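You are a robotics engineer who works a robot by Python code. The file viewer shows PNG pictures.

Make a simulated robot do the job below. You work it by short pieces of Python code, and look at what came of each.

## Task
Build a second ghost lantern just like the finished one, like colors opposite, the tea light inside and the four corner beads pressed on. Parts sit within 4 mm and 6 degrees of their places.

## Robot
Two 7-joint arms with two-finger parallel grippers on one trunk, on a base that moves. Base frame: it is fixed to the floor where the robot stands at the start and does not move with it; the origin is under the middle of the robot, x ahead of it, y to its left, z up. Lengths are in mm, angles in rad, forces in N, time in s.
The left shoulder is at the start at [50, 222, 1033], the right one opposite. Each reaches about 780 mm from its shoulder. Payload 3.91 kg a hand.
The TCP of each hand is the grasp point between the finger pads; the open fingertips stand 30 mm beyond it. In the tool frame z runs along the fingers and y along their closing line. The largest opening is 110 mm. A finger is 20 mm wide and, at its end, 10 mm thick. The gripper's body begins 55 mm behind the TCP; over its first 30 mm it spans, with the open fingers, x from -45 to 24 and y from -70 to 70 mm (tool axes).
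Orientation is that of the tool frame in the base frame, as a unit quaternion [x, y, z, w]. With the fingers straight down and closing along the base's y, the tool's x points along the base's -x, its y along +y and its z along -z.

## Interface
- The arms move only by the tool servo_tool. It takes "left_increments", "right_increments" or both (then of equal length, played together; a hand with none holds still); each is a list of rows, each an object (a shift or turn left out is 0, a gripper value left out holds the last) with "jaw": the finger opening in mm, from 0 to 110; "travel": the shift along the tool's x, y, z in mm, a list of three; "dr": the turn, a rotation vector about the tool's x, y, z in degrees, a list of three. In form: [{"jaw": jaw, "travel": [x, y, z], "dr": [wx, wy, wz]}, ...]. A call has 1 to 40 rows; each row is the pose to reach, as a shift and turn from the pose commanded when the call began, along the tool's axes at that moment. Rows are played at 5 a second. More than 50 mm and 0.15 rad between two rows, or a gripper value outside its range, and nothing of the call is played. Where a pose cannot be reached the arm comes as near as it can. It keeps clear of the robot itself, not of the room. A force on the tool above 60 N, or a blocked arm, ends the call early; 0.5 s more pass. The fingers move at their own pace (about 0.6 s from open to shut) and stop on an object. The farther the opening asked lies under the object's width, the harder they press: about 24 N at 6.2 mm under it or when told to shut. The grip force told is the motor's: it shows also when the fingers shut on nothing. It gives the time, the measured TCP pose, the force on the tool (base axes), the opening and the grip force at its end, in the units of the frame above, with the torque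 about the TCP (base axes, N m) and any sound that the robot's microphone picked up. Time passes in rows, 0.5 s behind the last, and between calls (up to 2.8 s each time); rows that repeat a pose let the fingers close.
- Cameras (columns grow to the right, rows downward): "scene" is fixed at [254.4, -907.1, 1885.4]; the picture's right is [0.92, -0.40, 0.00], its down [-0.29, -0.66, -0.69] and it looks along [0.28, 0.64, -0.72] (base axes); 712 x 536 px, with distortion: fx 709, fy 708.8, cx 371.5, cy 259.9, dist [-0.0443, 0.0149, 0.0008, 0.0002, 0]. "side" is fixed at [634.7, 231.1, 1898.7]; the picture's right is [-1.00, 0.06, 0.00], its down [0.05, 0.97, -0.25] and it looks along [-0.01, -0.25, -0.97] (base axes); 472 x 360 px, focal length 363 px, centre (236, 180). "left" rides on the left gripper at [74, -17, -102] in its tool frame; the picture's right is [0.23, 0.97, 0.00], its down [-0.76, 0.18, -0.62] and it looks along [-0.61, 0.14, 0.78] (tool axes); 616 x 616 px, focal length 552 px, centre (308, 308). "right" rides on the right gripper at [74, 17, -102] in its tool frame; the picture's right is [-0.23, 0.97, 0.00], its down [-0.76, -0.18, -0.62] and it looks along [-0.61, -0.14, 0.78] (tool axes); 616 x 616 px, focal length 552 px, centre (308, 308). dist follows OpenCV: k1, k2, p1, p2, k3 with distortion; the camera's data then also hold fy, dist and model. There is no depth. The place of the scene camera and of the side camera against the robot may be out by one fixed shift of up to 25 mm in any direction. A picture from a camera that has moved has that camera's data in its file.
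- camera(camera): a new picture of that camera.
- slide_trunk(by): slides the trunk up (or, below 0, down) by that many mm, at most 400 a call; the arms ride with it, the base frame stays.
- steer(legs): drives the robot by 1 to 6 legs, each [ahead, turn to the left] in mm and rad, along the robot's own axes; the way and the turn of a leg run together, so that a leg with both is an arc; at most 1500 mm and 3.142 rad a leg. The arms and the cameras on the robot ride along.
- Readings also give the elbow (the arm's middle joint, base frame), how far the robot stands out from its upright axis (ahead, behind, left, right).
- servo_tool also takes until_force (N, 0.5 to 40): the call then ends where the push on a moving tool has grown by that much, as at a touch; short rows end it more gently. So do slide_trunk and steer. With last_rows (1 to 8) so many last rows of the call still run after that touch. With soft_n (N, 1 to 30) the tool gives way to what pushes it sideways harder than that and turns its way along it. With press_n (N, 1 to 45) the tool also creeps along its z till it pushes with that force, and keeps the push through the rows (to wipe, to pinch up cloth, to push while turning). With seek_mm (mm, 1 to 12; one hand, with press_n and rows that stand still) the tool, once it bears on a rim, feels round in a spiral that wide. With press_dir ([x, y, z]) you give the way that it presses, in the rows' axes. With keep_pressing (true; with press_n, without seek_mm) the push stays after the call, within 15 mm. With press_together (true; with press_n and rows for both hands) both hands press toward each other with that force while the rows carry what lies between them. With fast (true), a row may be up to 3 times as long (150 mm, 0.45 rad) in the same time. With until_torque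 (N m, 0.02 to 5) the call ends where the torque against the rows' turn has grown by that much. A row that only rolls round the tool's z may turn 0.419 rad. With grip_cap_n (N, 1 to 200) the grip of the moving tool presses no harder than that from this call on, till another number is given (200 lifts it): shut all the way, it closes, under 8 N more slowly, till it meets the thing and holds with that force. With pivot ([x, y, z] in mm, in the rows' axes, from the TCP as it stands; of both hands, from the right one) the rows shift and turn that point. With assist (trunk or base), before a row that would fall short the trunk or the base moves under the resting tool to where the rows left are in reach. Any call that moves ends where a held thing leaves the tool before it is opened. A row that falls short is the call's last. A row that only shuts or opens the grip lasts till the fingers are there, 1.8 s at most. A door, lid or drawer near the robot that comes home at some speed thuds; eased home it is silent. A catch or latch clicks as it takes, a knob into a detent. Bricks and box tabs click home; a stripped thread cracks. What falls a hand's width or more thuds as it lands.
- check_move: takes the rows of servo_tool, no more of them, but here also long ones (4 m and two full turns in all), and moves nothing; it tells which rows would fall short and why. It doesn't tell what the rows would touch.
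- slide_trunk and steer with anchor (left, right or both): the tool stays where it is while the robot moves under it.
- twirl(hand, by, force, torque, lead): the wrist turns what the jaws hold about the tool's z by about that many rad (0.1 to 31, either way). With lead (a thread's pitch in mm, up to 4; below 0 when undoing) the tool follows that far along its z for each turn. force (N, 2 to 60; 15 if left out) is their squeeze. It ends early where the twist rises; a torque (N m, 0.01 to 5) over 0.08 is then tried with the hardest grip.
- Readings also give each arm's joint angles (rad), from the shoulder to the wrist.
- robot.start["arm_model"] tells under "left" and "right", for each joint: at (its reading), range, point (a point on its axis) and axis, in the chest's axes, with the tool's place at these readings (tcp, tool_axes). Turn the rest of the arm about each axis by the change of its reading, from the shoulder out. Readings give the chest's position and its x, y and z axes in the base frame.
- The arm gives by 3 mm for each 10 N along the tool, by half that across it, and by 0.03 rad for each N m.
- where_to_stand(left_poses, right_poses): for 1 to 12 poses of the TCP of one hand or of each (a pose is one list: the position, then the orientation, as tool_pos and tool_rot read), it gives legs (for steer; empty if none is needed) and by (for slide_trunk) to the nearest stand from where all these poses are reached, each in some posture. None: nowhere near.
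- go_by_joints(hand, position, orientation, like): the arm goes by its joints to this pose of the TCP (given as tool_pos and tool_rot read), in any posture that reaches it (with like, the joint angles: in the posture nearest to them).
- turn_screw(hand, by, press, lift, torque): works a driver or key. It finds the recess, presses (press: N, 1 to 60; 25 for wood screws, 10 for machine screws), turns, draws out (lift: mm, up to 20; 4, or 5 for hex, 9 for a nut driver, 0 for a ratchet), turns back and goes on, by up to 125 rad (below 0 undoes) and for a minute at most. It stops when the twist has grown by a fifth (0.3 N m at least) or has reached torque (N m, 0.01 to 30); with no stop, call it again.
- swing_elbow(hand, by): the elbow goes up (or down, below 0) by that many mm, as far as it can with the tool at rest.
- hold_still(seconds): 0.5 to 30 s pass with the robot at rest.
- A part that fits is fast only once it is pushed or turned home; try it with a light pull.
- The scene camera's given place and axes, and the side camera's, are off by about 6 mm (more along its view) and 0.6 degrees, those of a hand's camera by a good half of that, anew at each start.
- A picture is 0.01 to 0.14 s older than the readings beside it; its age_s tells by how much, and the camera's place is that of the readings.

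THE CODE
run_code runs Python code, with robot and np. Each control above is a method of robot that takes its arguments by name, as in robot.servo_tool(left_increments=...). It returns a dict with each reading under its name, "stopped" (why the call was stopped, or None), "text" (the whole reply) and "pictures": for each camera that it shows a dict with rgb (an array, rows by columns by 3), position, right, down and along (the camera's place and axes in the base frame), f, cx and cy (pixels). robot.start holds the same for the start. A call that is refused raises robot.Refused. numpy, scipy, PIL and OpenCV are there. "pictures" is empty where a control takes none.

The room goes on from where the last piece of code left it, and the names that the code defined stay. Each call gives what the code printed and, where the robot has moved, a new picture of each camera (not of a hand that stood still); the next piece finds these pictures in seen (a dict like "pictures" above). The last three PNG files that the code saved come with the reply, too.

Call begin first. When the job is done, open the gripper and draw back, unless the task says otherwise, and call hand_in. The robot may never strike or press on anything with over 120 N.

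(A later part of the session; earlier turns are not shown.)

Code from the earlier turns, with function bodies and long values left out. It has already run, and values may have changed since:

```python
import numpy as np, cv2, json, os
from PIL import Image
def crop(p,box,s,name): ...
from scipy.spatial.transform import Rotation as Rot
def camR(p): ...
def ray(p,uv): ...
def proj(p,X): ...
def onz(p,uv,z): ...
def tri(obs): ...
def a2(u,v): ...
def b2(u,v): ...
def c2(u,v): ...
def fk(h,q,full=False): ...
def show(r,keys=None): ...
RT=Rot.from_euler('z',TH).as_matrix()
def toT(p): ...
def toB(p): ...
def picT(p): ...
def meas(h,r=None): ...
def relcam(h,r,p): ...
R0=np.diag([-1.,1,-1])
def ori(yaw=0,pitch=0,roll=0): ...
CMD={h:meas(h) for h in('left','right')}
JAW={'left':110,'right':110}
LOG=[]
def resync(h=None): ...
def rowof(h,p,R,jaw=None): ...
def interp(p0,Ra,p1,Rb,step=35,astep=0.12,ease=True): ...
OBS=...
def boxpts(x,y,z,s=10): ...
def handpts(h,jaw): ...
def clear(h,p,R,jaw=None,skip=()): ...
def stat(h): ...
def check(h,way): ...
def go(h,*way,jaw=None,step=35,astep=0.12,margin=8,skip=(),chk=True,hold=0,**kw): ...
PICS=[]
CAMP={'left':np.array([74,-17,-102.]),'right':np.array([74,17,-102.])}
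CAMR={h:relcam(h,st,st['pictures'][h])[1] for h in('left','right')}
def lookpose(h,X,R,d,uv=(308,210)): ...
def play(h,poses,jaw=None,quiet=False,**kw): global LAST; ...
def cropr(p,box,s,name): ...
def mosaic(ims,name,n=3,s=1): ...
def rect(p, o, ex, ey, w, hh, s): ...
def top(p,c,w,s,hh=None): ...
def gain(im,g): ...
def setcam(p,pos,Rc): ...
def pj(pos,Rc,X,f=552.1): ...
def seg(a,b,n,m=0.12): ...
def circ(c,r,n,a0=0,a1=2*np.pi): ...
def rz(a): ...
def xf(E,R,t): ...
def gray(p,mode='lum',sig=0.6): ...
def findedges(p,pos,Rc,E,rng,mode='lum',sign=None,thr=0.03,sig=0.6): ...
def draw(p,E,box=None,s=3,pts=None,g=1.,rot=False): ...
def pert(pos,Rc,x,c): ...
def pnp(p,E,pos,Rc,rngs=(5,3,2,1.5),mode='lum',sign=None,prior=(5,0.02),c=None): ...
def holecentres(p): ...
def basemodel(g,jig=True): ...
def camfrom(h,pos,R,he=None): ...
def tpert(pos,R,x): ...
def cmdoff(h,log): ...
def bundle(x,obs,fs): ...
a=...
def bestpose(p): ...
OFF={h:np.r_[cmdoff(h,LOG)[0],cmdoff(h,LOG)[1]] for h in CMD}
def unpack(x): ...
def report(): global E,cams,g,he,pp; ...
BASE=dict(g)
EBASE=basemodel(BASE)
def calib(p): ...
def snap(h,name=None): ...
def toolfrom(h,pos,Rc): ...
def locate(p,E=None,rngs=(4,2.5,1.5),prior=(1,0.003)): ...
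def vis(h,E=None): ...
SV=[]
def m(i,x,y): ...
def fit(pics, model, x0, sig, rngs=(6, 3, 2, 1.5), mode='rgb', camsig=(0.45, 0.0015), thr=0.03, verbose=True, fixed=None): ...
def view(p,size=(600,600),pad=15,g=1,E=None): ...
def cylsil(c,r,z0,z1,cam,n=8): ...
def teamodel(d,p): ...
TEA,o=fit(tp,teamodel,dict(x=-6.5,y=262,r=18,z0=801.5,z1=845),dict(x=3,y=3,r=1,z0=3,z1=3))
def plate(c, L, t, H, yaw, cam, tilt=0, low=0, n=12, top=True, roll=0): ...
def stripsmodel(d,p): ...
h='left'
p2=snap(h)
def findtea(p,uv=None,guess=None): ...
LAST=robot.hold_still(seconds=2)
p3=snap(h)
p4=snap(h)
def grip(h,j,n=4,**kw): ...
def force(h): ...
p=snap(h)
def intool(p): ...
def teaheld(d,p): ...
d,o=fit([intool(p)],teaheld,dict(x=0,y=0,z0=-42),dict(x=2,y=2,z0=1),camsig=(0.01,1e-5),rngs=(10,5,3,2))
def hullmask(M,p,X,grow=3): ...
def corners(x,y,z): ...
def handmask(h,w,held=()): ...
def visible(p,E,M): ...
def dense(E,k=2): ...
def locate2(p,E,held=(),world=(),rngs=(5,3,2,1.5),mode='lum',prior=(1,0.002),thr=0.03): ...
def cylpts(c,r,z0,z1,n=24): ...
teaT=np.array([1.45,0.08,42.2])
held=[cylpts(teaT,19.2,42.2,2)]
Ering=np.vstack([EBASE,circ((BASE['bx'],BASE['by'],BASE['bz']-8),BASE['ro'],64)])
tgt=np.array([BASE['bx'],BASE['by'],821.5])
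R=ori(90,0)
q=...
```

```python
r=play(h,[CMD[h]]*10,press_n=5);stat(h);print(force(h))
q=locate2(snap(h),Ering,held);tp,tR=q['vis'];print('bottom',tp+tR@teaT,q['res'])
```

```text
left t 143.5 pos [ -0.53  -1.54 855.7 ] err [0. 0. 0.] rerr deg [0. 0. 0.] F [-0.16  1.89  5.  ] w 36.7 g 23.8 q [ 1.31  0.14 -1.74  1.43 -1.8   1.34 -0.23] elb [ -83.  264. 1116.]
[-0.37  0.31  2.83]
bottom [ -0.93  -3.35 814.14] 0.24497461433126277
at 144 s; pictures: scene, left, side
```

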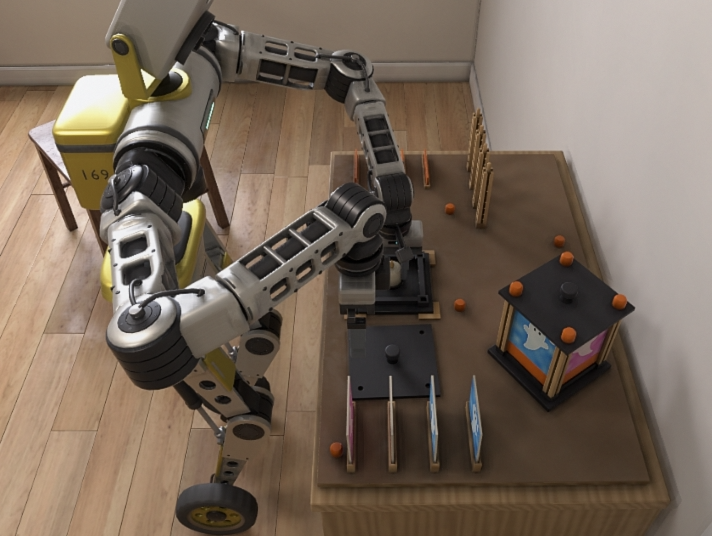

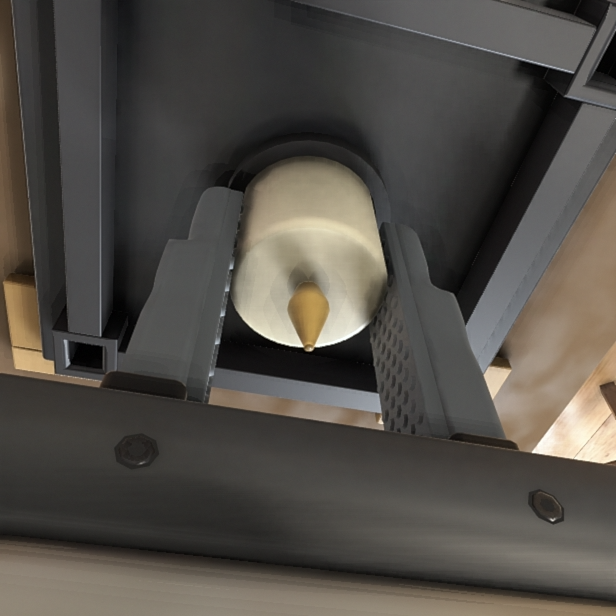

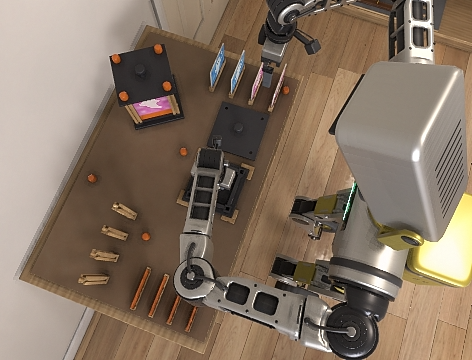

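```python
def play(h,poses,jaw=None,quiet=False,**kw):
    global LAST
    rows=[rowof(h,p,R,(jaw[i] if isinstance(jaw,(list,tuple)) else jaw)) for i,(p,R) in enumerate(poses)]
    r=robot.servo_tool(**{h+'_increments':rows},**kw);LAST=r
    if jaw is not None:JAW[h]=jaw[-1] if isinstance(jaw,(list,tuple)) else jaw
    if r['stopped'] or 'commanded pose is now' in r['text'] or 'soft_n' in kw or 'assist' in kw: resync(h)
    elif 'press_n' in kw: CMD[h]=(meas(h)[0],poses[-1][1])
    else: CMD[h]=(np.array(poses[-1][0],float),poses[-1][1])
    extra=[l for l in r['text'].split('\n') if not l.startswith(('time','left_','right_','trunk travel','robot x','stands out','chest ','stops so far','left joints allow','right joints allow'))]
    if extra or r['stopped']:print('  !!',r['stopped'],'|',extra)
    LOG.append((h,CMD[h],{k:v for k,v in r.items() if k!='pictures'}))
    return r
_go=go
def go(h,*way,adapt=True,**kw):
    r=_go(h,*way,**kw)
    if adapt and not r['stopped'] and np.linalg.norm(force(h))<2.5:
        p,R=meas(h);c,Rc=CMD[h];dr=Rot.from_matrix(R@Rc.T).as_rotvec()
        CMD[h]=(c+0.3*(p-c),Rot.from_rotvec(0.2*dr).as_matrix()@Rc)
    return r
CMD['right']=tpert(*CMD['right'],OFF['right']);OFF['right']=np.zeros(6)
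grip(h,56,3)
go(h,((-0.8,-3.3,960),ori(90,0)),margin=None,step=25)
OBS['tea']=((-0.8,-3.3),(19,19),875,0)
p=snap(h);d,o=fit([p],teamodel,dict(TEA,x=-.8,y=-3.3,z0=814.2,z1=852.7),dict(x=3,y=3))
def postedges(c,cam,a=10.,gw=2.4,H=140.,tilt=(0,0),yaw=0,z0=3,z1=135,n=12,bottom=True,topf=False,peg=False,pr=3.8,ph=18):
    R=Rot.from_euler('xy',tilt,degrees=True).as_matrix()@rz(yaw);c=np.array(c,float);cl=(cam-c)@R;Es=[];vis=[]
    for k in range(4):
        nn=rz(90*k)[:,0];v=cl-a*nn;vis.append(v@nn/np.linalg.norm(v[:2]))
    for k in range(4):
        Rk=rz(90*k)
        if (vis[k]>0)!=(vis[(k+1)%4]>0) or min(vis[k],vis[(k+1)%4])>0.25:Es.append(xf(seg((a,a,z0),(a,a,z1),n,0.02),Rk,0))
        if vis[k]>0.45:
            sg_=1 if (Rk.T@cl)[1]>0 else -1
            for s in(1,-1):
                Es.append(xf(seg((a,s*gw,z0),(a,s*gw,z1),n,0.02),Rk,0))
                if bottom:Es.append(xf(seg((a,s*gw,0),(a,s*a,0),4,0.2),Rk,0))
        if topf and vis[k]<-0.1:
            for s in(1,-1):Es.append(xf(seg((a,s*5,H),(a,s*a,H),2,0.3),Rk,0))
    if peg:
        E,an=cylsil((0,0),pr,H+4,H+ph-2,cl,4);Es.append(E);Es.append(circ((0,0,H+ph),pr-1.1,4,an+np.pi-.6,an+np.pi+1.))
    return xf(np.vstack(Es),R,c)
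def postsmodel(d,p):
    if 'Ek' not in p:p['Ek']={}
    out=[]
    for k in range(4):
        E=postedges((d['x%d'%k],d['y%d'%k],d['z0']),p['position'],d['a'],d['gw'],d['H'],yaw=d['yaw'],topf=True,peg=True,pr=d['pr'],ph=d['ph'],n=8,tilt=(d['tx'],d['ty']))
        if k not in p['Ek']:p['Ek'][k]=visible(p,E,handmask(p['h'],p['w']))
        out.append(E[p['Ek'][k]] if len(E)==len(p['Ek'][k]) else None)
    return np.vstack(out)
x0=dict(z0=815.4,a=10,gw=2.4,H=140,yaw=0,pr=3.8,ph=18,tx=0,ty=0);sg=dict(z0=2,a=.5,gw=.5,H=2,yaw=.3,pr=.5,ph=1,tx=.2,ty=.2)
for k in range(4):x0.update({'x%d'%k:198.7,'y%d'%k:172.7+64.9*k});sg.update({'x%d'%k:2,'y%d'%k:2})
pp_=[dict(q) for q in(SV[0],SV[1],SV[2],calib(PICS[0]))]
POST,o=fit(pp_,postsmodel,x0,sg,rngs=(3,2,1.5))
mosaic([view(p,(800,600)) for p in o],'a.png',2)
```

```text
grip 55.5 0.0 F [ 0.04  0.08 -0.04]
x=-1.18(0.48) y=-3.84(0.50) | 0.09/0.89
z0=815.97(0.58) a=9.97(0.03) gw=2.27(0.02) H=139.45(0.30) yaw=-0.13(0.12) pr=3.89(0.03) ph=17.95(0.07) tx=0.02(0.04) ty=0.02(0.06) x0=198.99(0.54) y0=172.18(0.29) x1=198.87(0.53) y1=237.20(0.26) x2=198.53(0.53) y2=302.17(0.28) x3=198.57(0.55) y3=367.11(0.35) | 0.20/0.95 0.15/0.97 0.17/0.98 0.11/0.95
at 146 s; pictures: scene, left, side, a.png
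```

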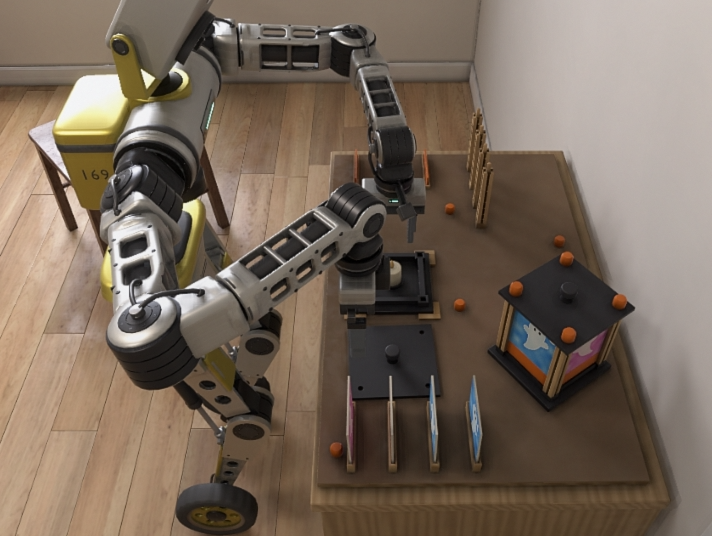

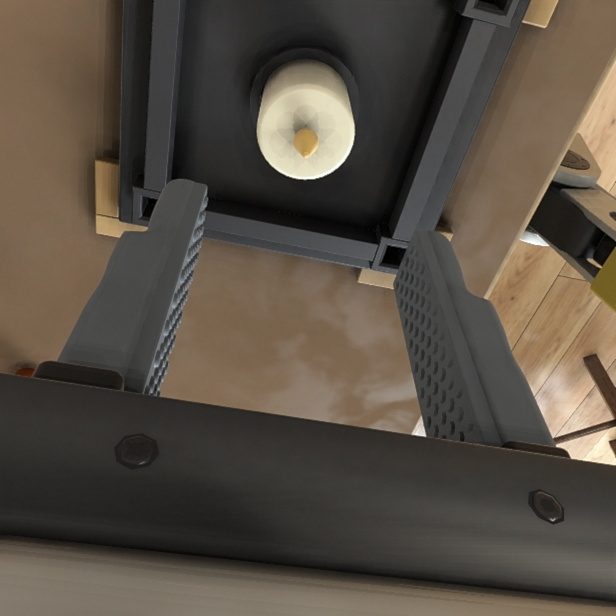

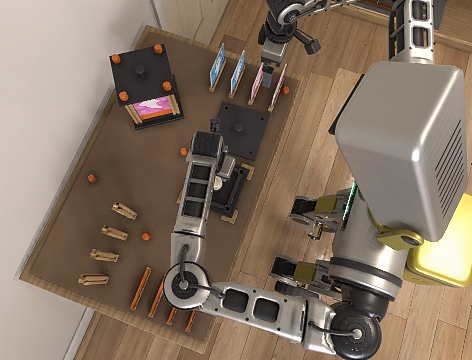

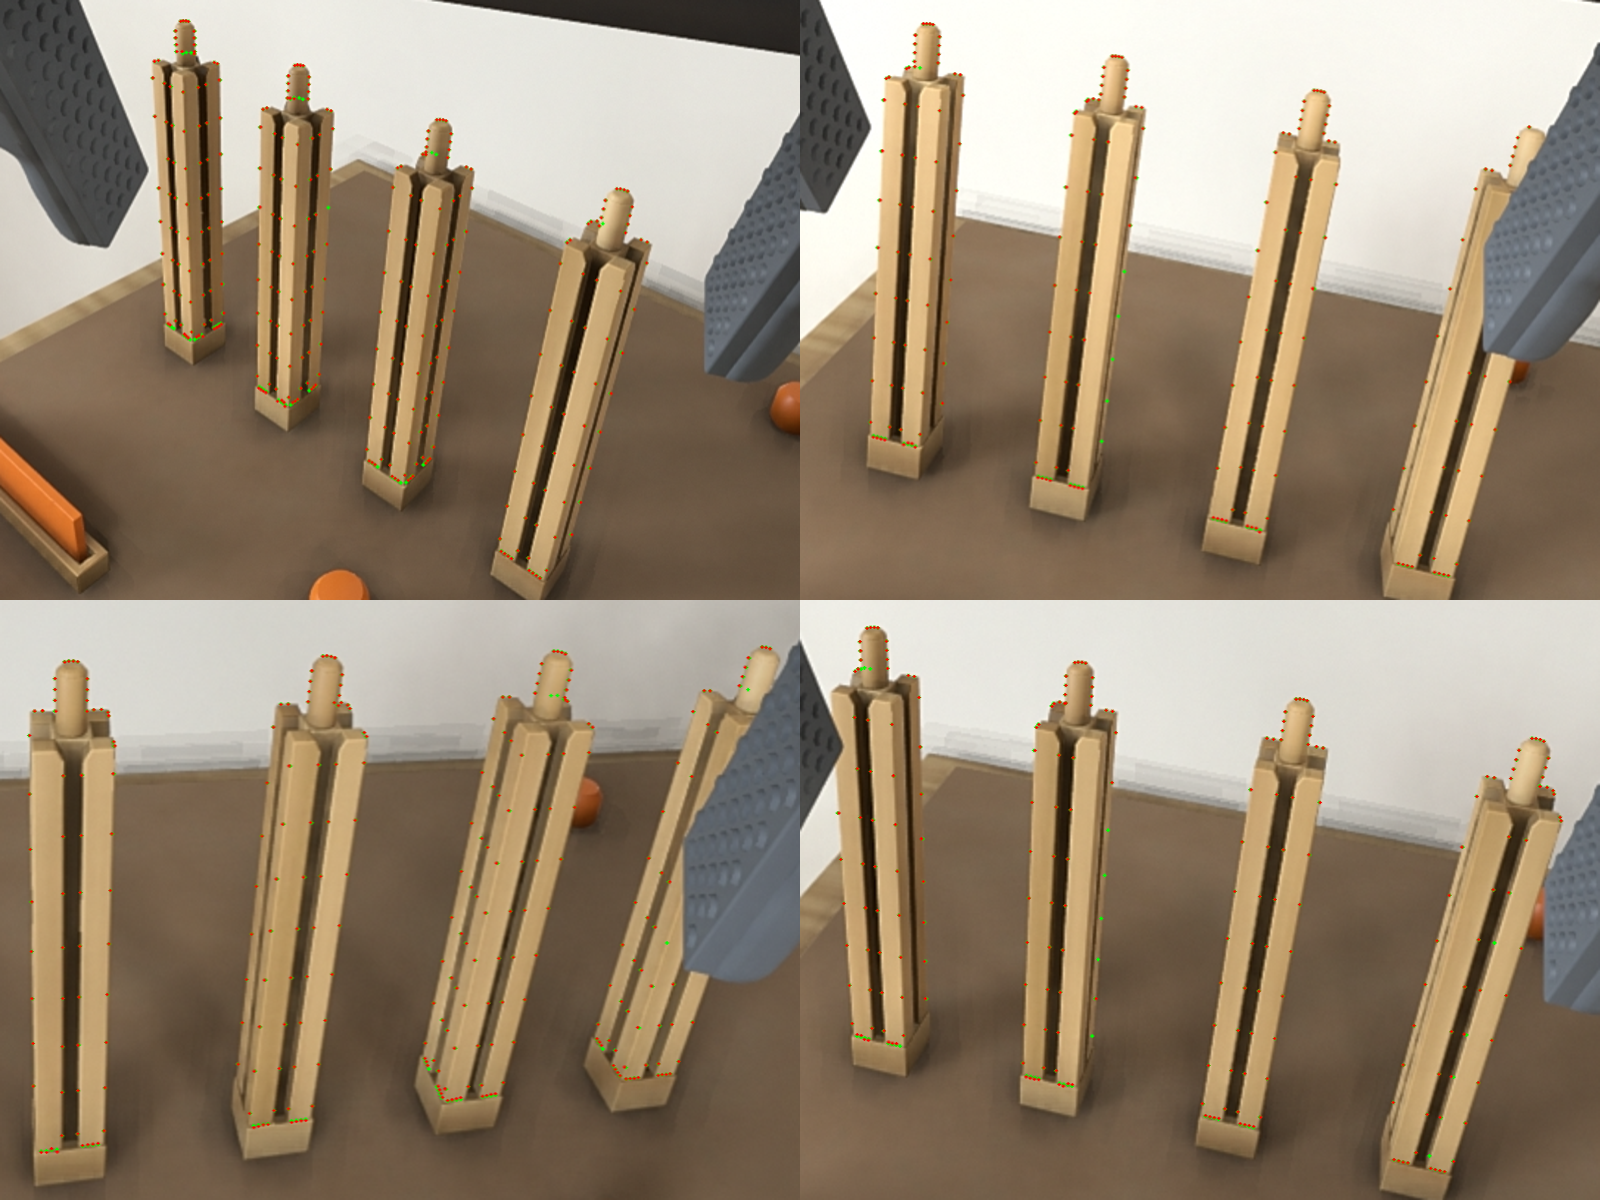

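```python
go('left',((110,100,1030),ori(-40,0)),jaw=10,hold=1)
w=lookpose('right',(100,108,1115),ori(45,58),330,(320,200));print(w[0])
go('right',w,hold=1);stat('right');stat('left')
pl=snap('left');pr=snap('right');tp,tR=pl['best']
im=rect(pr,tp+tR@np.array([20,0,-90]),tR[:,0],-tR[:,2],120,130,4)
for xx in range(-100,141,20):
    X=int((xx-20+120)*4);cv2.line(im,(X,0),(X,im.shape[0]),(0,255,0) if xx else (255,0,0),1);cv2.putText(im,str(xx),(X+2,14),0,0.45,(0,0,0),1)
for zz in range(-220,41,20):
    Y=int((130-(-zz-90))*4);cv2.line(im,(0,Y),(im.shape[1],Y),(0,255,0) if zz else (255,0,0),1);cv2.putText(im,str(zz),(2,Y-2),0,0.45,(0,0,0),1)
Image.fromarray(im).save('a.png');print((pr['position']-tp)@tR)
```

```text
[ -50.18  -27.37 1152.05]
right t 153.7 pos [ -48.81  -29.49 1151.8 ] err [ 0.96 -1.48 -0.17] rerr deg [0.09 0.17 0.1 ] F [-0.17  0.14 -0.1 ] w 109.9 g 0.0 q [ 1.99  0.94 -1.73  2.5  -2.15  0.84 -2.02] elb [-197. -427. 1271.]
left t 153.7 pos [ 109.11   99.67 1027.7 ] err [-0.69 -0.39 -1.64] rerr deg [0.03 0.06 0.17] F [ 0.39 -0.16  0.5 ] w 10.5 g 0.1 q [ 1.6   0.31 -1.55  1.22 -1.55  1.62 -2.92] elb [ -83.  315. 1206.]
[  63.56 -320.94 -112.46]
at 154 s; pictures: scene, right, left, side, a.png
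```

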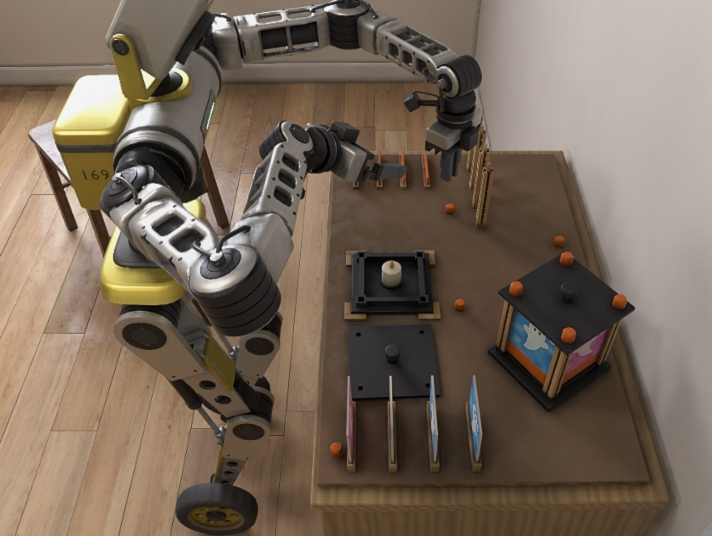

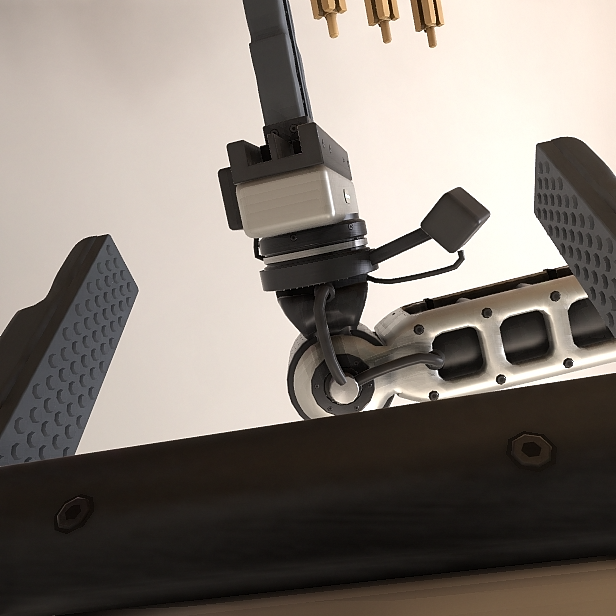

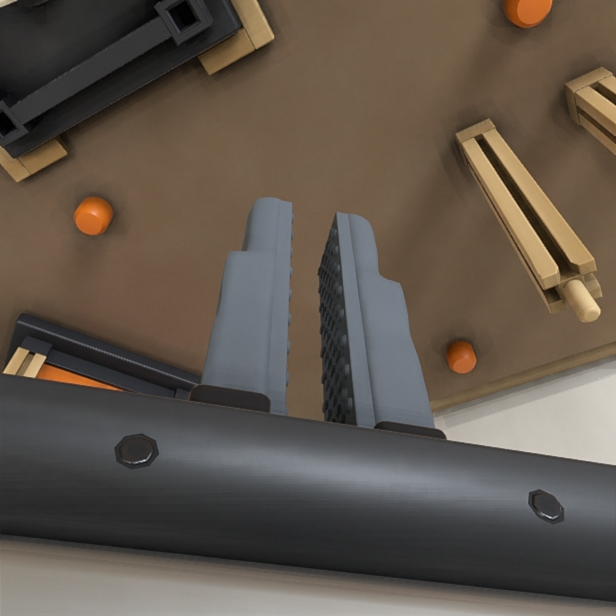

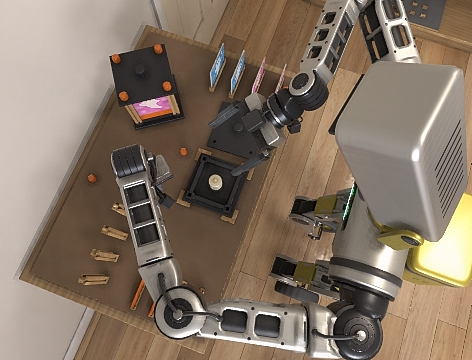

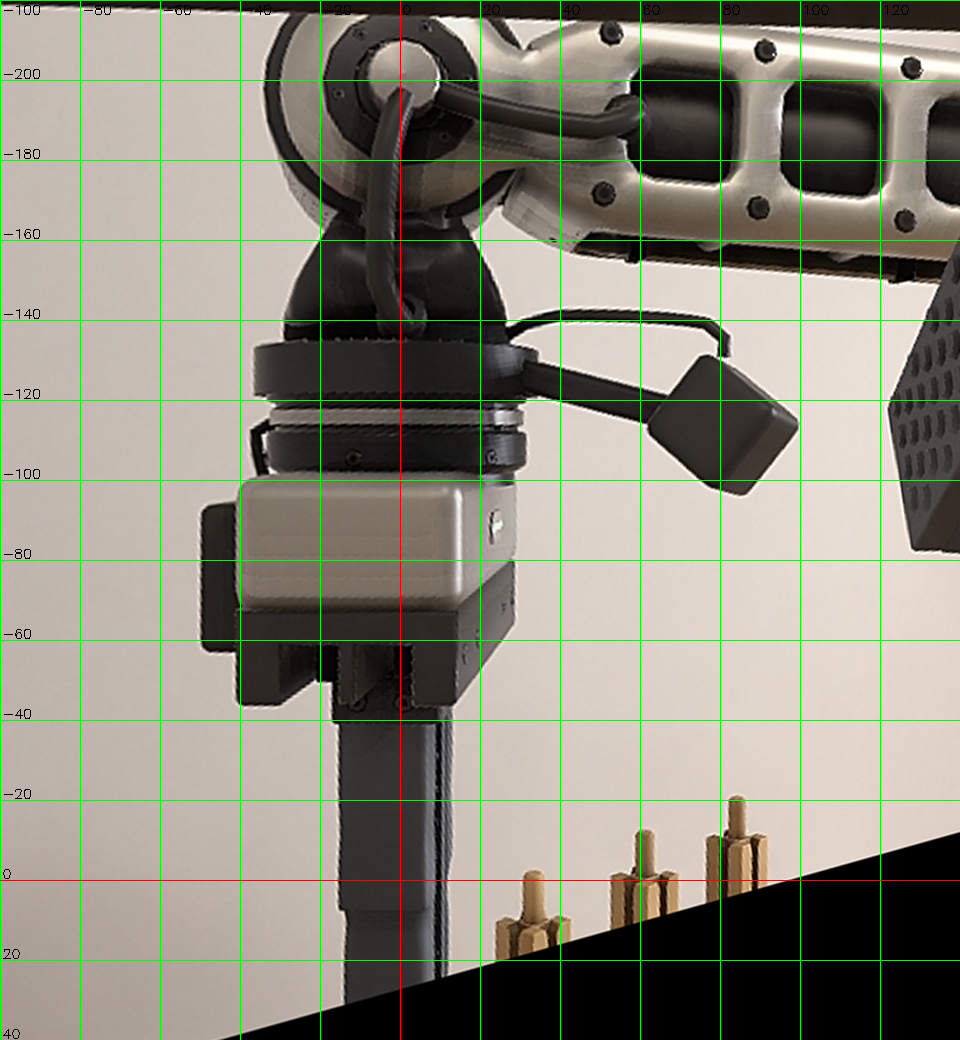

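```python
HELD={'left':None,'right':None}
_hp={}
def handpts(h,jaw):
    k=(h,round(jaw))
    if k not in _hp:
        sy=-17 if h=='left' else 17;j=jaw/2
        rings=[circ((0,0,z),r,24)[:,:3] for z,r in((-102,34),(-112,34),(-122,37),(-134,37),(-150,36),(-165,45),(-190,52),(-215,45))]
        cam=boxpts((-12,12),(-15,15),(-24,0),6)@CAMR[h]+CAMP[h]
        br=np.vstack([np.array([30,sy*.4,-126])*(1-t)+np.array([64,sy,-118])*t+boxpts((0,0),(-7,7),(-5,5),5) for t in np.linspace(0,1,9)])
        _hp[k]=np.vstack([boxpts((-10,10),(j,j+10),(8,30),5),boxpts((-10,10),(-j-10,-j),(8,30),5),
          boxpts((-12,12),(j,j+16),(-55,8),8),boxpts((-12,12),(-j-16,-j),(-55,8),8),
          boxpts((-45,24),(-70,70),(-100,-55),7),cam,br]+rings)
    return _hp[k] if HELD[h] is None else np.vstack([_hp[k],HELD[h]])
OBS.pop('posts')
PXY=[(POST['x%d'%k],POST['y%d'%k]) for k in range(4)]
for k in range(4):OBS['post%d'%k]=(PXY[k],(10,10),956,0);OBS['peg%d'%k]=(PXY[k],(4,4),974,0)
OBS['lid']=((-5,-192),(14,14),842,0);OBS['lidp']=((-5,-192),(78,78),810,0);OBS['fin']=((284,-193),(82,82),1016,45);OBS['panels']=((5,-350),(95,60),913,0)
BEADS={'b0':(-104,-375),'b1':(132,-67),'b2':(135,215),'b3':(362,110)}
for k,v in BEADS.items():OBS[k]=(v,(11,11),822,0)
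go('right',((-70,-300,1080),ori(-20,0)))
h='left';PIT=12;RP=ori(0,PIT);GZ=930.
def over(k):
    x,y=PXY[k]
    go(h,((x-12,y,1025),RP),jaw=38)
    go(h,((x-8,y,972),RP),hold=1,margin=4,step=20)
    return postlook(k)
def postworld(d,p):
    E=postedges((d['x'],d['y'],d['z0']),p['position'],9.97,2.27,139.6,yaw=d['yaw'],topf=False,peg=False,n=16,tilt=(d['tx'],d['ty']),z1=p.get('z1',135))
    if 'vm' not in p:p['vm']=visible(p,E,handmask(p['h'],p['w']))
    return E[p['vm']]
def postlook(k):
    p=snap(h);x,y=PXY[k]
    d,o=fit([p],postworld,dict(x=x,y=y,z0=815.8,yaw=0,tx=0,ty=0),dict(x=3,y=3,z0=.5,tx=.1,ty=.1,yaw=.2),rngs=(7,4,2,1.5))
    return d,o[0]
d,q=over(0);stat(h);print(q['best'][0])
mosaic([view(q,(700,900),40)],'a.png',1)
```

```text
x=198.61(0.55) y=172.53(0.49) z0=815.89(0.48) tx=-0.04(0.07) ty=-0.02(0.10) yaw=0.05(0.19) | 0.28/0.92
left t 160.1 pos [193.91 170.65 971.9 ] err [ 2.04 -1.07 -0.07] rerr deg [ 0.08  0.15 -0.04] F [ 0.47  0.42 -0.2 ] w 38.5 g 0.2 q [ 1.51  0.35 -1.59  1.01 -1.73  1.35 -2.46] elb [ -85.  329. 1178.]
[192.43 170.37 971.94]
at 160 s; pictures: scene, right, left, side, a.png
```

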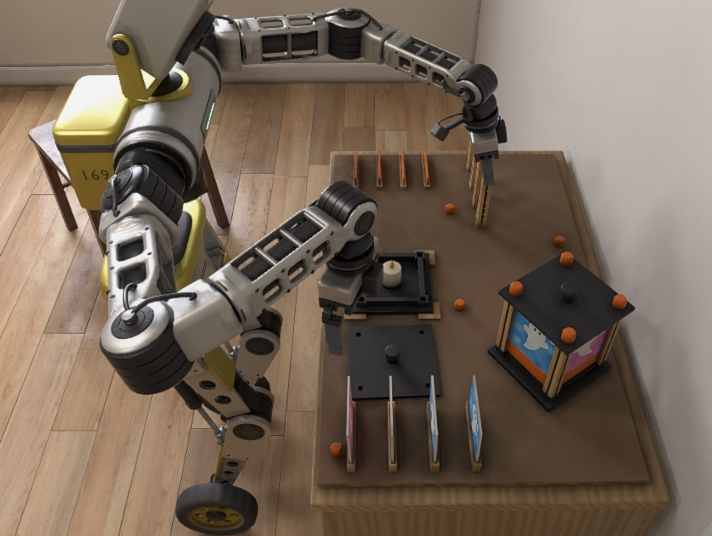

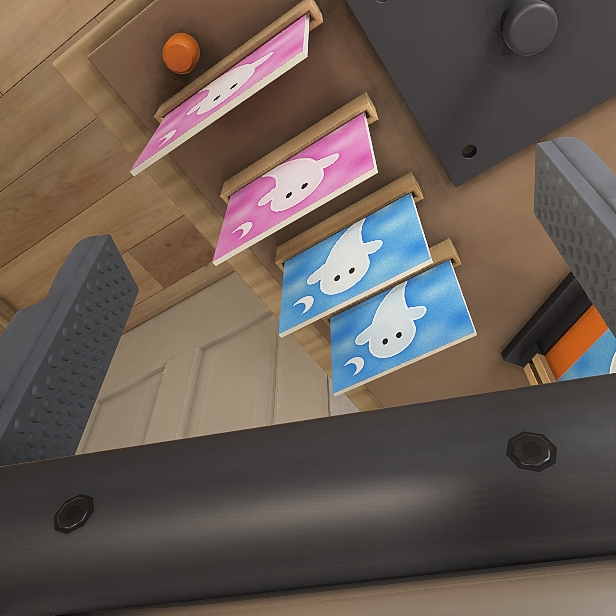

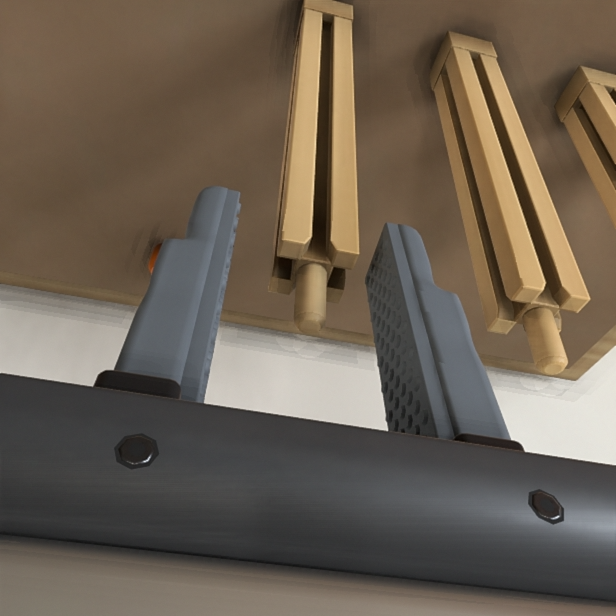

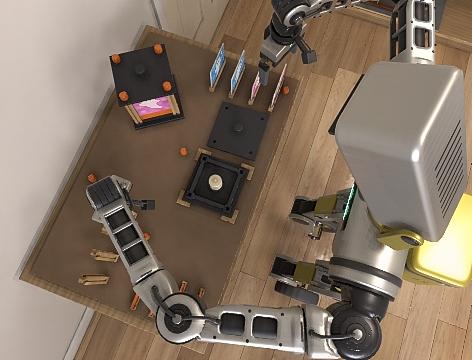

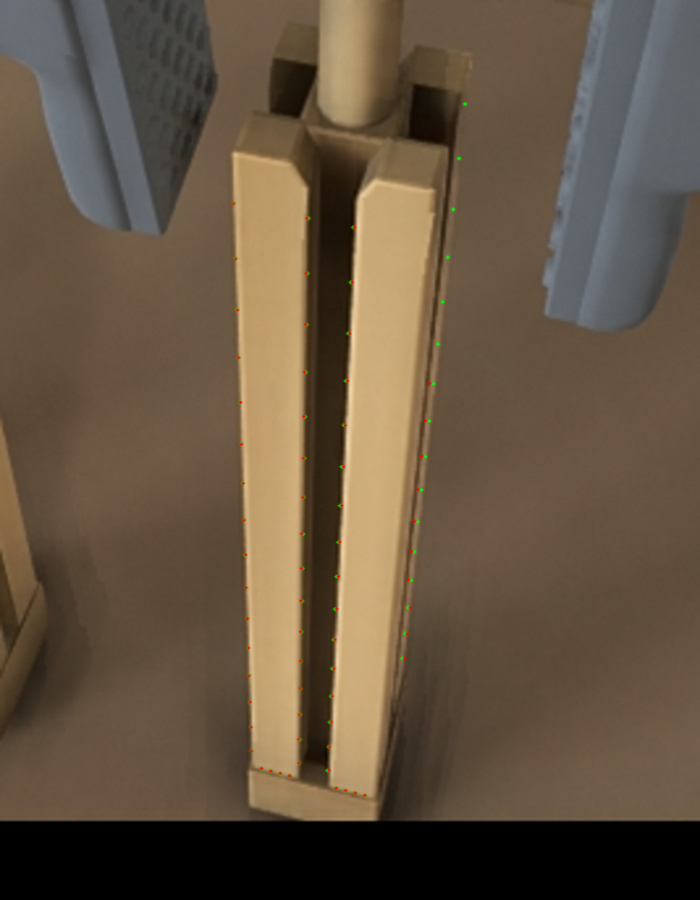

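```python
def vistool(q):return toolfrom(q['h'],q['position'],camR(q))
def pickpost(k):
    x,y=PXY[k]
    OBS.pop('post%d'%k,None);OBS.pop('peg%d'%k,None)
    go(h,((x,y,GZ),RP),hold=1,margin=4,step=15)
    for it in range(4):
        d,q=postlook(k);tp,tR=vistool(q);e=np.array([d['x'],d['y']])-tp[:2];print('e',e,tp)
        if abs(e[1])<0.6 and abs(e[0])<2:break
        play(h,[(CMD[h][0]+np.r_[e,0],CMD[h][1])]*2)
    T=(np.array([d['x'],d['y'],d['z0']])-tp)@tR;print('shoulder in tool',T)
    grip(h,0);
    return T,tR.T
T,Rpost=pickpost(0);stat(h)
p0,Rc=CMD[h]
r=play(h,interp(p0,Rc,p0+[0,0,30],Rc,5),until_force=12);stat(h)
```

```text
x=198.84(0.53) y=171.53(0.47) z0=815.81(0.47) tx=-0.01(0.07) ty=-0.03(0.10) yaw=0.14(0.17) | 0.39/0.91
e [-0.27  1.01] [199.1  170.52 931.19]
x=199.20(0.53) y=171.87(0.47) z0=815.67(0.46) tx=-0.05(0.07) ty=-0.00(0.10) yaw=0.11(0.17) | 0.36/0.99
e [ 0.75 -0.28] [198.45 172.15 931.99]
shoulder in tool [ 23.25  -0.66 113.98]
grip 19.7 24.2 F [-0.02 -0.16 -0.1 ]
left t 163.3 pos [198.49 171.64 931.8 ] err [-0.37 -0.89  1.14] rerr deg [ 0.08  0.15 -0.04] F [-0.34 -0.47  0.1 ] w 19.7 g 24.2 q [ 1.44  0.32 -1.6   0.93 -1.75  1.27 -2.5 ] elb [ -84.  321. 1157.]
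left t 165.0 pos [200.38 172.57 959.9 ] err [ 1.52  0.04 -0.76] rerr deg [ 0.11  0.03 -0.03] F [-0.12  0.28  0.1 ] w 19.7 g 24.3 q [ 1.49  0.34 -1.59  0.96 -1.74  1.32 -2.5 ] elb [ -86.  320. 1172.]
at 165 s; pictures: scene, left, side
```

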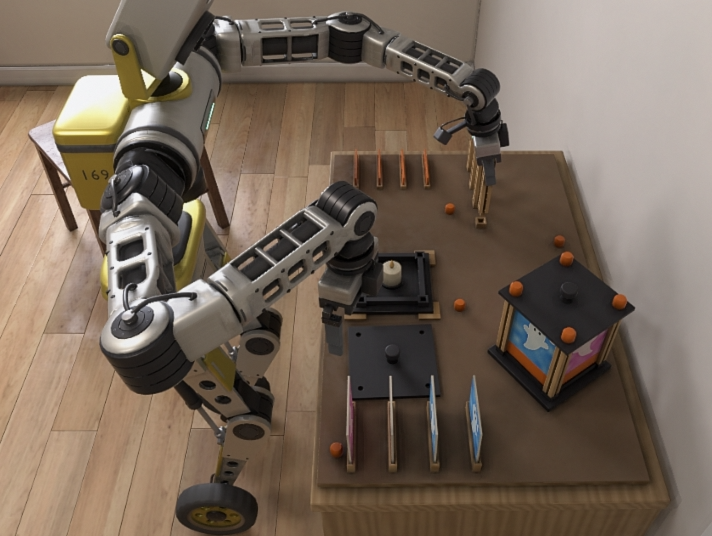

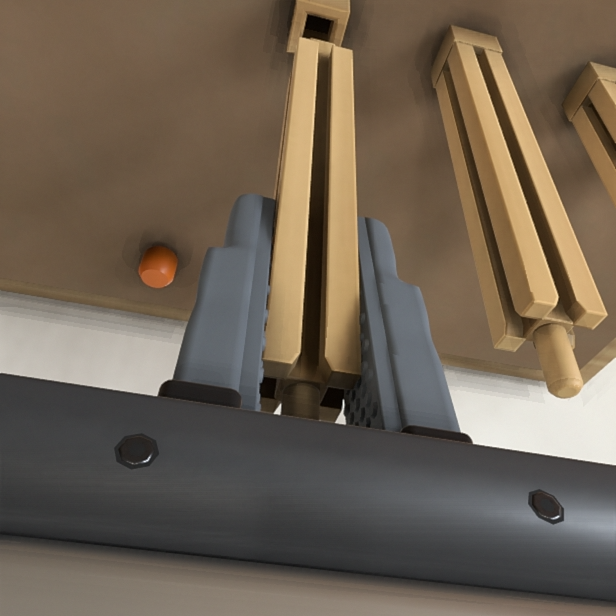

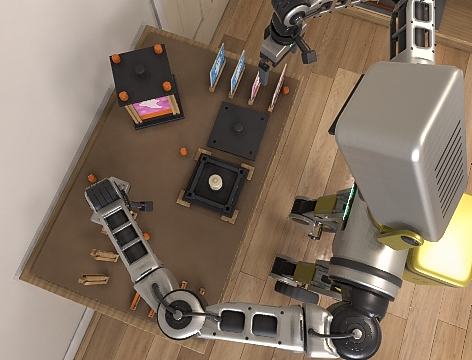

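```python
def intool(p,R):
    q=setcam(p,*camfrom(p['h'],np.zeros(3),R));q['best']=(np.zeros(3),R);return q
def postheld(d,p):
    a,gw,H=9.97,2.27,139.6
    E=np.vstack([seg((-a,s*w_,3),(-a,s*w_,134),16,0.02) for s in(1,-1) for w_ in(a,gw)]+[seg((-a,s*gw,0),(-a,s*a,0),5,0.2) for s in(1,-1)]+[seg((-a,s*4.5,H),(-a,s*a,H),3,0.25) for s in(1,-1)])
    R=Rot.from_euler('xy',(d['tx'],d['ty']),degrees=True).as_matrix()@rz(d['yaw'])
    return xf(E,R,np.array([d['x'],d['y'],d['z']]))
def measpost(p,T):
    c=RP@T
    d,o=fit([intool(p,RP)],postheld,dict(x=c[0],y=c[1],z=c[2],tx=0,ty=0,yaw=0),dict(x=2,y=2,z=.5,tx=.5,ty=1.5,yaw=.3),camsig=(0.01,1e-5),rngs=(5,3,2,1.5))
    Rp=Rot.from_euler('xy',(d['tx'],d['ty']),degrees=True).as_matrix()@rz(d['yaw'])
    return np.array([d['x'],d['y'],d['z']])@RP,RP.T@Rp,o[0]
BC=np.array([BASE['bx'],BASE['by'],BASE['bz']])
SOCK={n:BC+rz(BASE['ba'])@np.array([60.*a,60.*b,0]) for n,(a,b) in dict(FR=(1,-1),FL=(1,1),NR=(-1,-1),NL=(-1,1)).items()}
HELD[h]=boxpts((-10,10),(-10,10),(-14,158),8)@RP+T
S=SOCK['FR'];pt=S-RP@T
go(h,((175,150,1000),RP),(pt+[0,0,62],RP),margin=6,step=30)
go(h,(pt+[0,0,17],RP),margin=1,step=15,hold=1)
p=snap(h);T1,Rpost,o=measpost(p,T);print(T,T1)
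def postpts(T,Rp):return corners((-10,10),(-10,10),(-14,140))@Rp.T+T
teapts=cylpts(BC,19.2,813,875)
q=locate2(p,dense(EBASE),[postpts(T1,Rpost)],[teapts]);tp,tR=q['vis'];print('shoulder',tp+tR@T1-S,q['res'],len(q['E']),'by readings',p['best'][0]+p['best'][1]@T1-S)
mosaic([view(o,(500,800),30),cv2.resize(draw(q,q['E'],(0,0,616,400),2,q['pts'],1.3),(1232,800))[:, :1000][:, ::2]],'a.png',2)
w=lookpose('right',S+[0,0,10],ori(60,22),290,(320,170));print(w[0],clear('right',*w))
```

```text
x=0.92(0.13) y=0.07(0.08) z=-116.64(0.28) tx=-0.22(0.05) ty=0.44(0.11) yaw=-0.07(0.24) | 0.17/0.91
[ 23.25  -0.66 113.98] [ 23.35   0.07 114.28]
shoulder [ 0.03  0.8  14.5 ] 0.11362382909853595 174 by readings [-0.21  1.63 14.73]
[   4.83 -149.24  971.08] (96.8, 'fin')
at 169 s; pictures: scene, left, side, a.png
```

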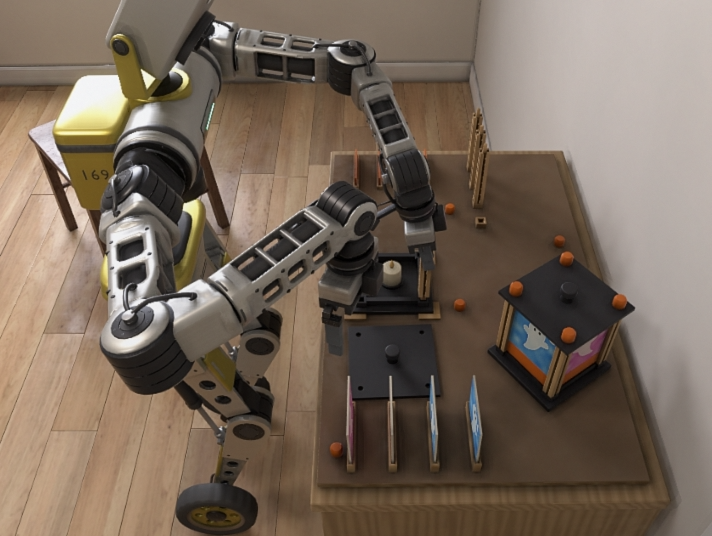

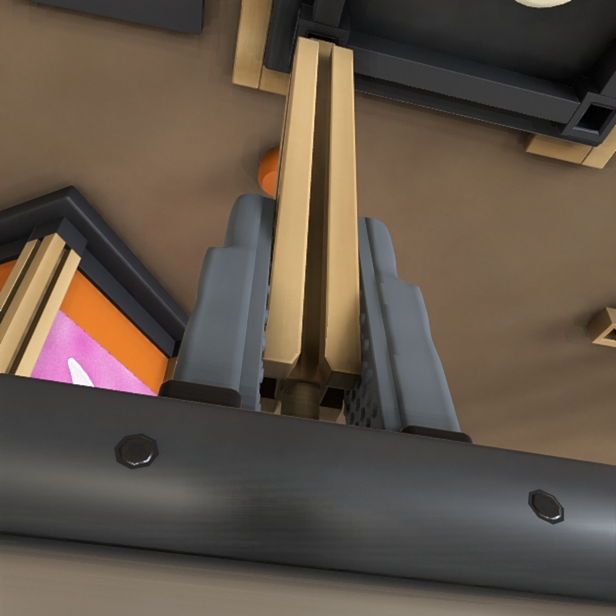

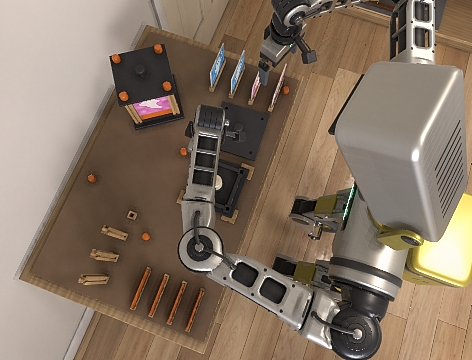

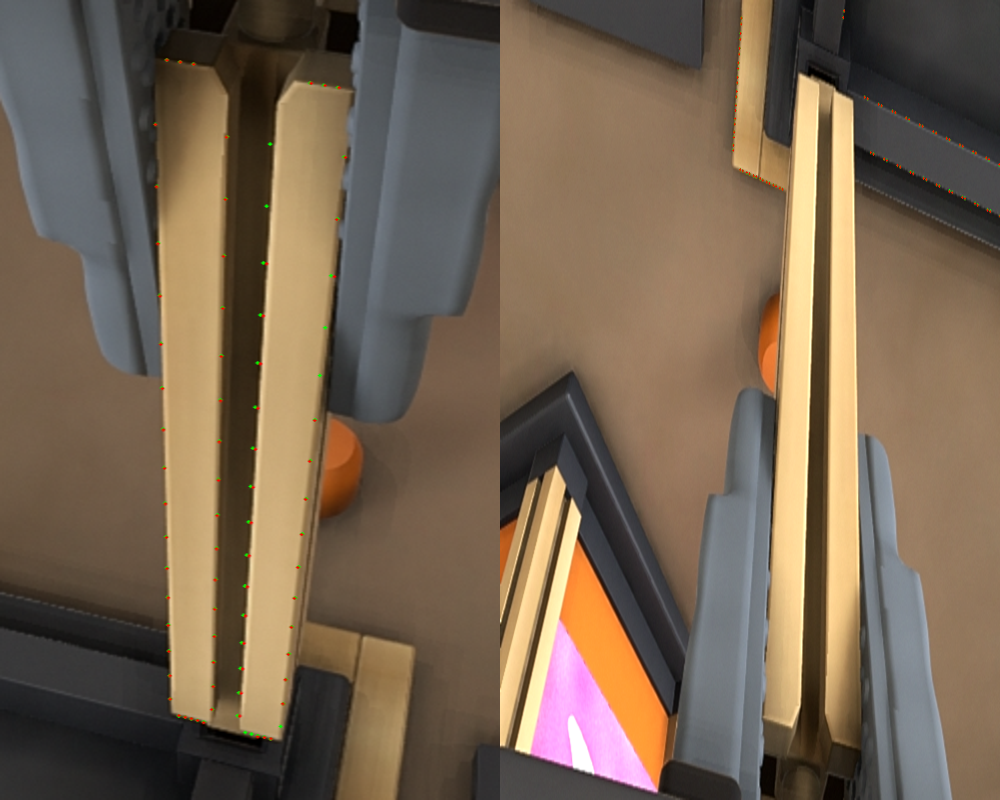

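```python
def handsdist(p,R,h='right'):
    o='left' if h=='right' else 'right'
    from scipy.spatial import cKDTree
    A=handpts(o,JAW[o])@CMD[o][1].T+CMD[o][0];return cKDTree(A).query(handpts(h,JAW[h])@R.T+p)[0].min()
w=lookpose('right',S+[0,0,10],ori(55,32),340,(320,150));print(w[0],clear('right',*w),handsdist(*w))
go('right',w,hold=1);stat('right')
pr=snap('right');qr=locate2(pr,dense(EBASE),[],[teapts,postpts(tp+tR@T1,np.eye(3))]);print(qr['res'],qr['vis'][0]-qr['best'][0])
sh=tp+tR@T1
qr['E']=np.vstack([postedges(sh,qr['position'],z1=30,n=5),xf(np.vstack([xf(seg((5.2,5.2,-.8),(5.2,-5.2,-.8),4),rz(90*k),0) for k in range(4)]),np.eye(3),S)]);qr['pts']=None
a=view(qr,(700,800),20,1.5);qr['E']=qr['E'][[0,4,-1,-8]];
mosaic([a,view(qr,(700,800),20,1.5)],'a.png',2)
```

```text
[ -36.1  -189.91  988.5 ] (82.1, 'panels') 54.37213774162618
Traceback (most recent call last):
  File "code34", line 7, in <module>
    go('right',w,hold=1);stat('right')
    ~~^^^^^^^^^^^^^^^^^^
  File "code29", line 16, in go
    r=_go(h,*way,**kw)
  File "code7", line 78, in go
    if 'every row is in reach' not in t:raise RuntimeError(t)
                                        ^^^^^^^^^^^^^^^^^^^^^
RuntimeError: right hand would fall short: row 12, 13, 14 (row 12: joint 7 at its end (1 is at the shoulder); short by 12.0 mm and 0.105 rad; another posture of the arm reaches the last pose; with assist the robot looks for a place from which the rows are in reach)
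at 169 s; pictures: scene, side
```

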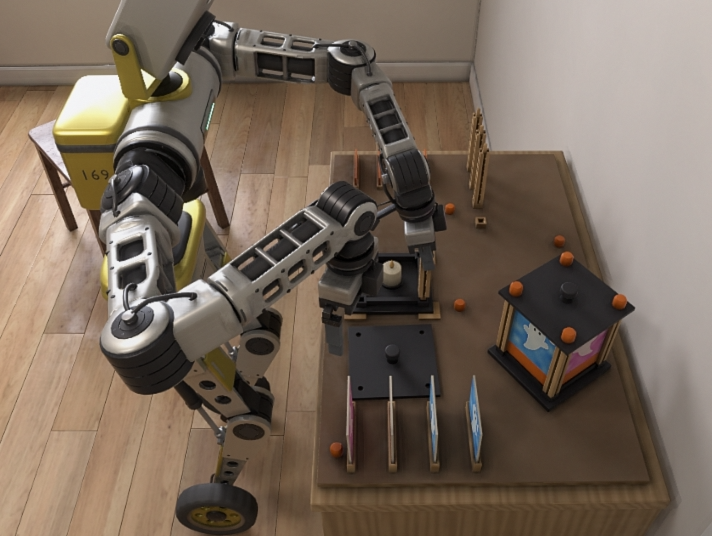

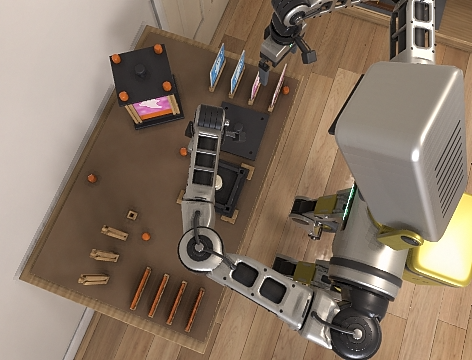

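```python
for yaw,pit,roll in((55,32,20),(50,35,25),(45,35,20),(40,35,10)):
    w=lookpose('right',S+[0,0,10],ori(yaw,pit,roll),345,(400,140));t=check('right',[w]);print(w[0],clear('right',*w),handsdist(*w),t)
    if 'every row' in t and handsdist(*w)>40:break
else: raise RuntimeError('none')
go('right',w,hold=1);stat('right')
pr=snap('right');qr=locate2(pr,dense(EBASE),[],[teapts,postpts(tp+tR@T1,np.eye(3))]);print(qr['res'],qr['vis'][0]-qr['best'][0])
sh=tp+tR@T1
qr['E']=np.vstack([postedges(sh,qr['position'],z1=30,n=5),xf(np.vstack([xf(seg((5.2,5.2,-.8),(5.2,-5.2,-.8),4),rz(90*k),0) for k in range(4)]),np.eye(3),S)]);qr['pts']=None
a=view(qr,(700,800),20,1.5);E_=qr['E'];qr['E']=E_[:1]
mosaic([a,view(qr,(700,800),20,1.5,E=E_)],'a.png',2)
```

```text
[ -25.34 -216.34  982.15] (41.6, 'panels') 70.25796104511001 every row is in reach
right t 171.8 pos [ -24.   -216.93  982.8 ] err [ 0.94 -0.41  0.46] rerr deg [-0.05 -0.13  0.03] F [ 1.01 -0.33 -0.6 ] w 109.9 g 0.1 q [ 1.8   1.36 -2.02  2.17 -1.55  0.81 -3.  ] elb [-294. -490. 1205.]
0.1256482086179022 [ 0.66 -1.14  0.72]
at 172 s; pictures: scene, right, side, a.png
```

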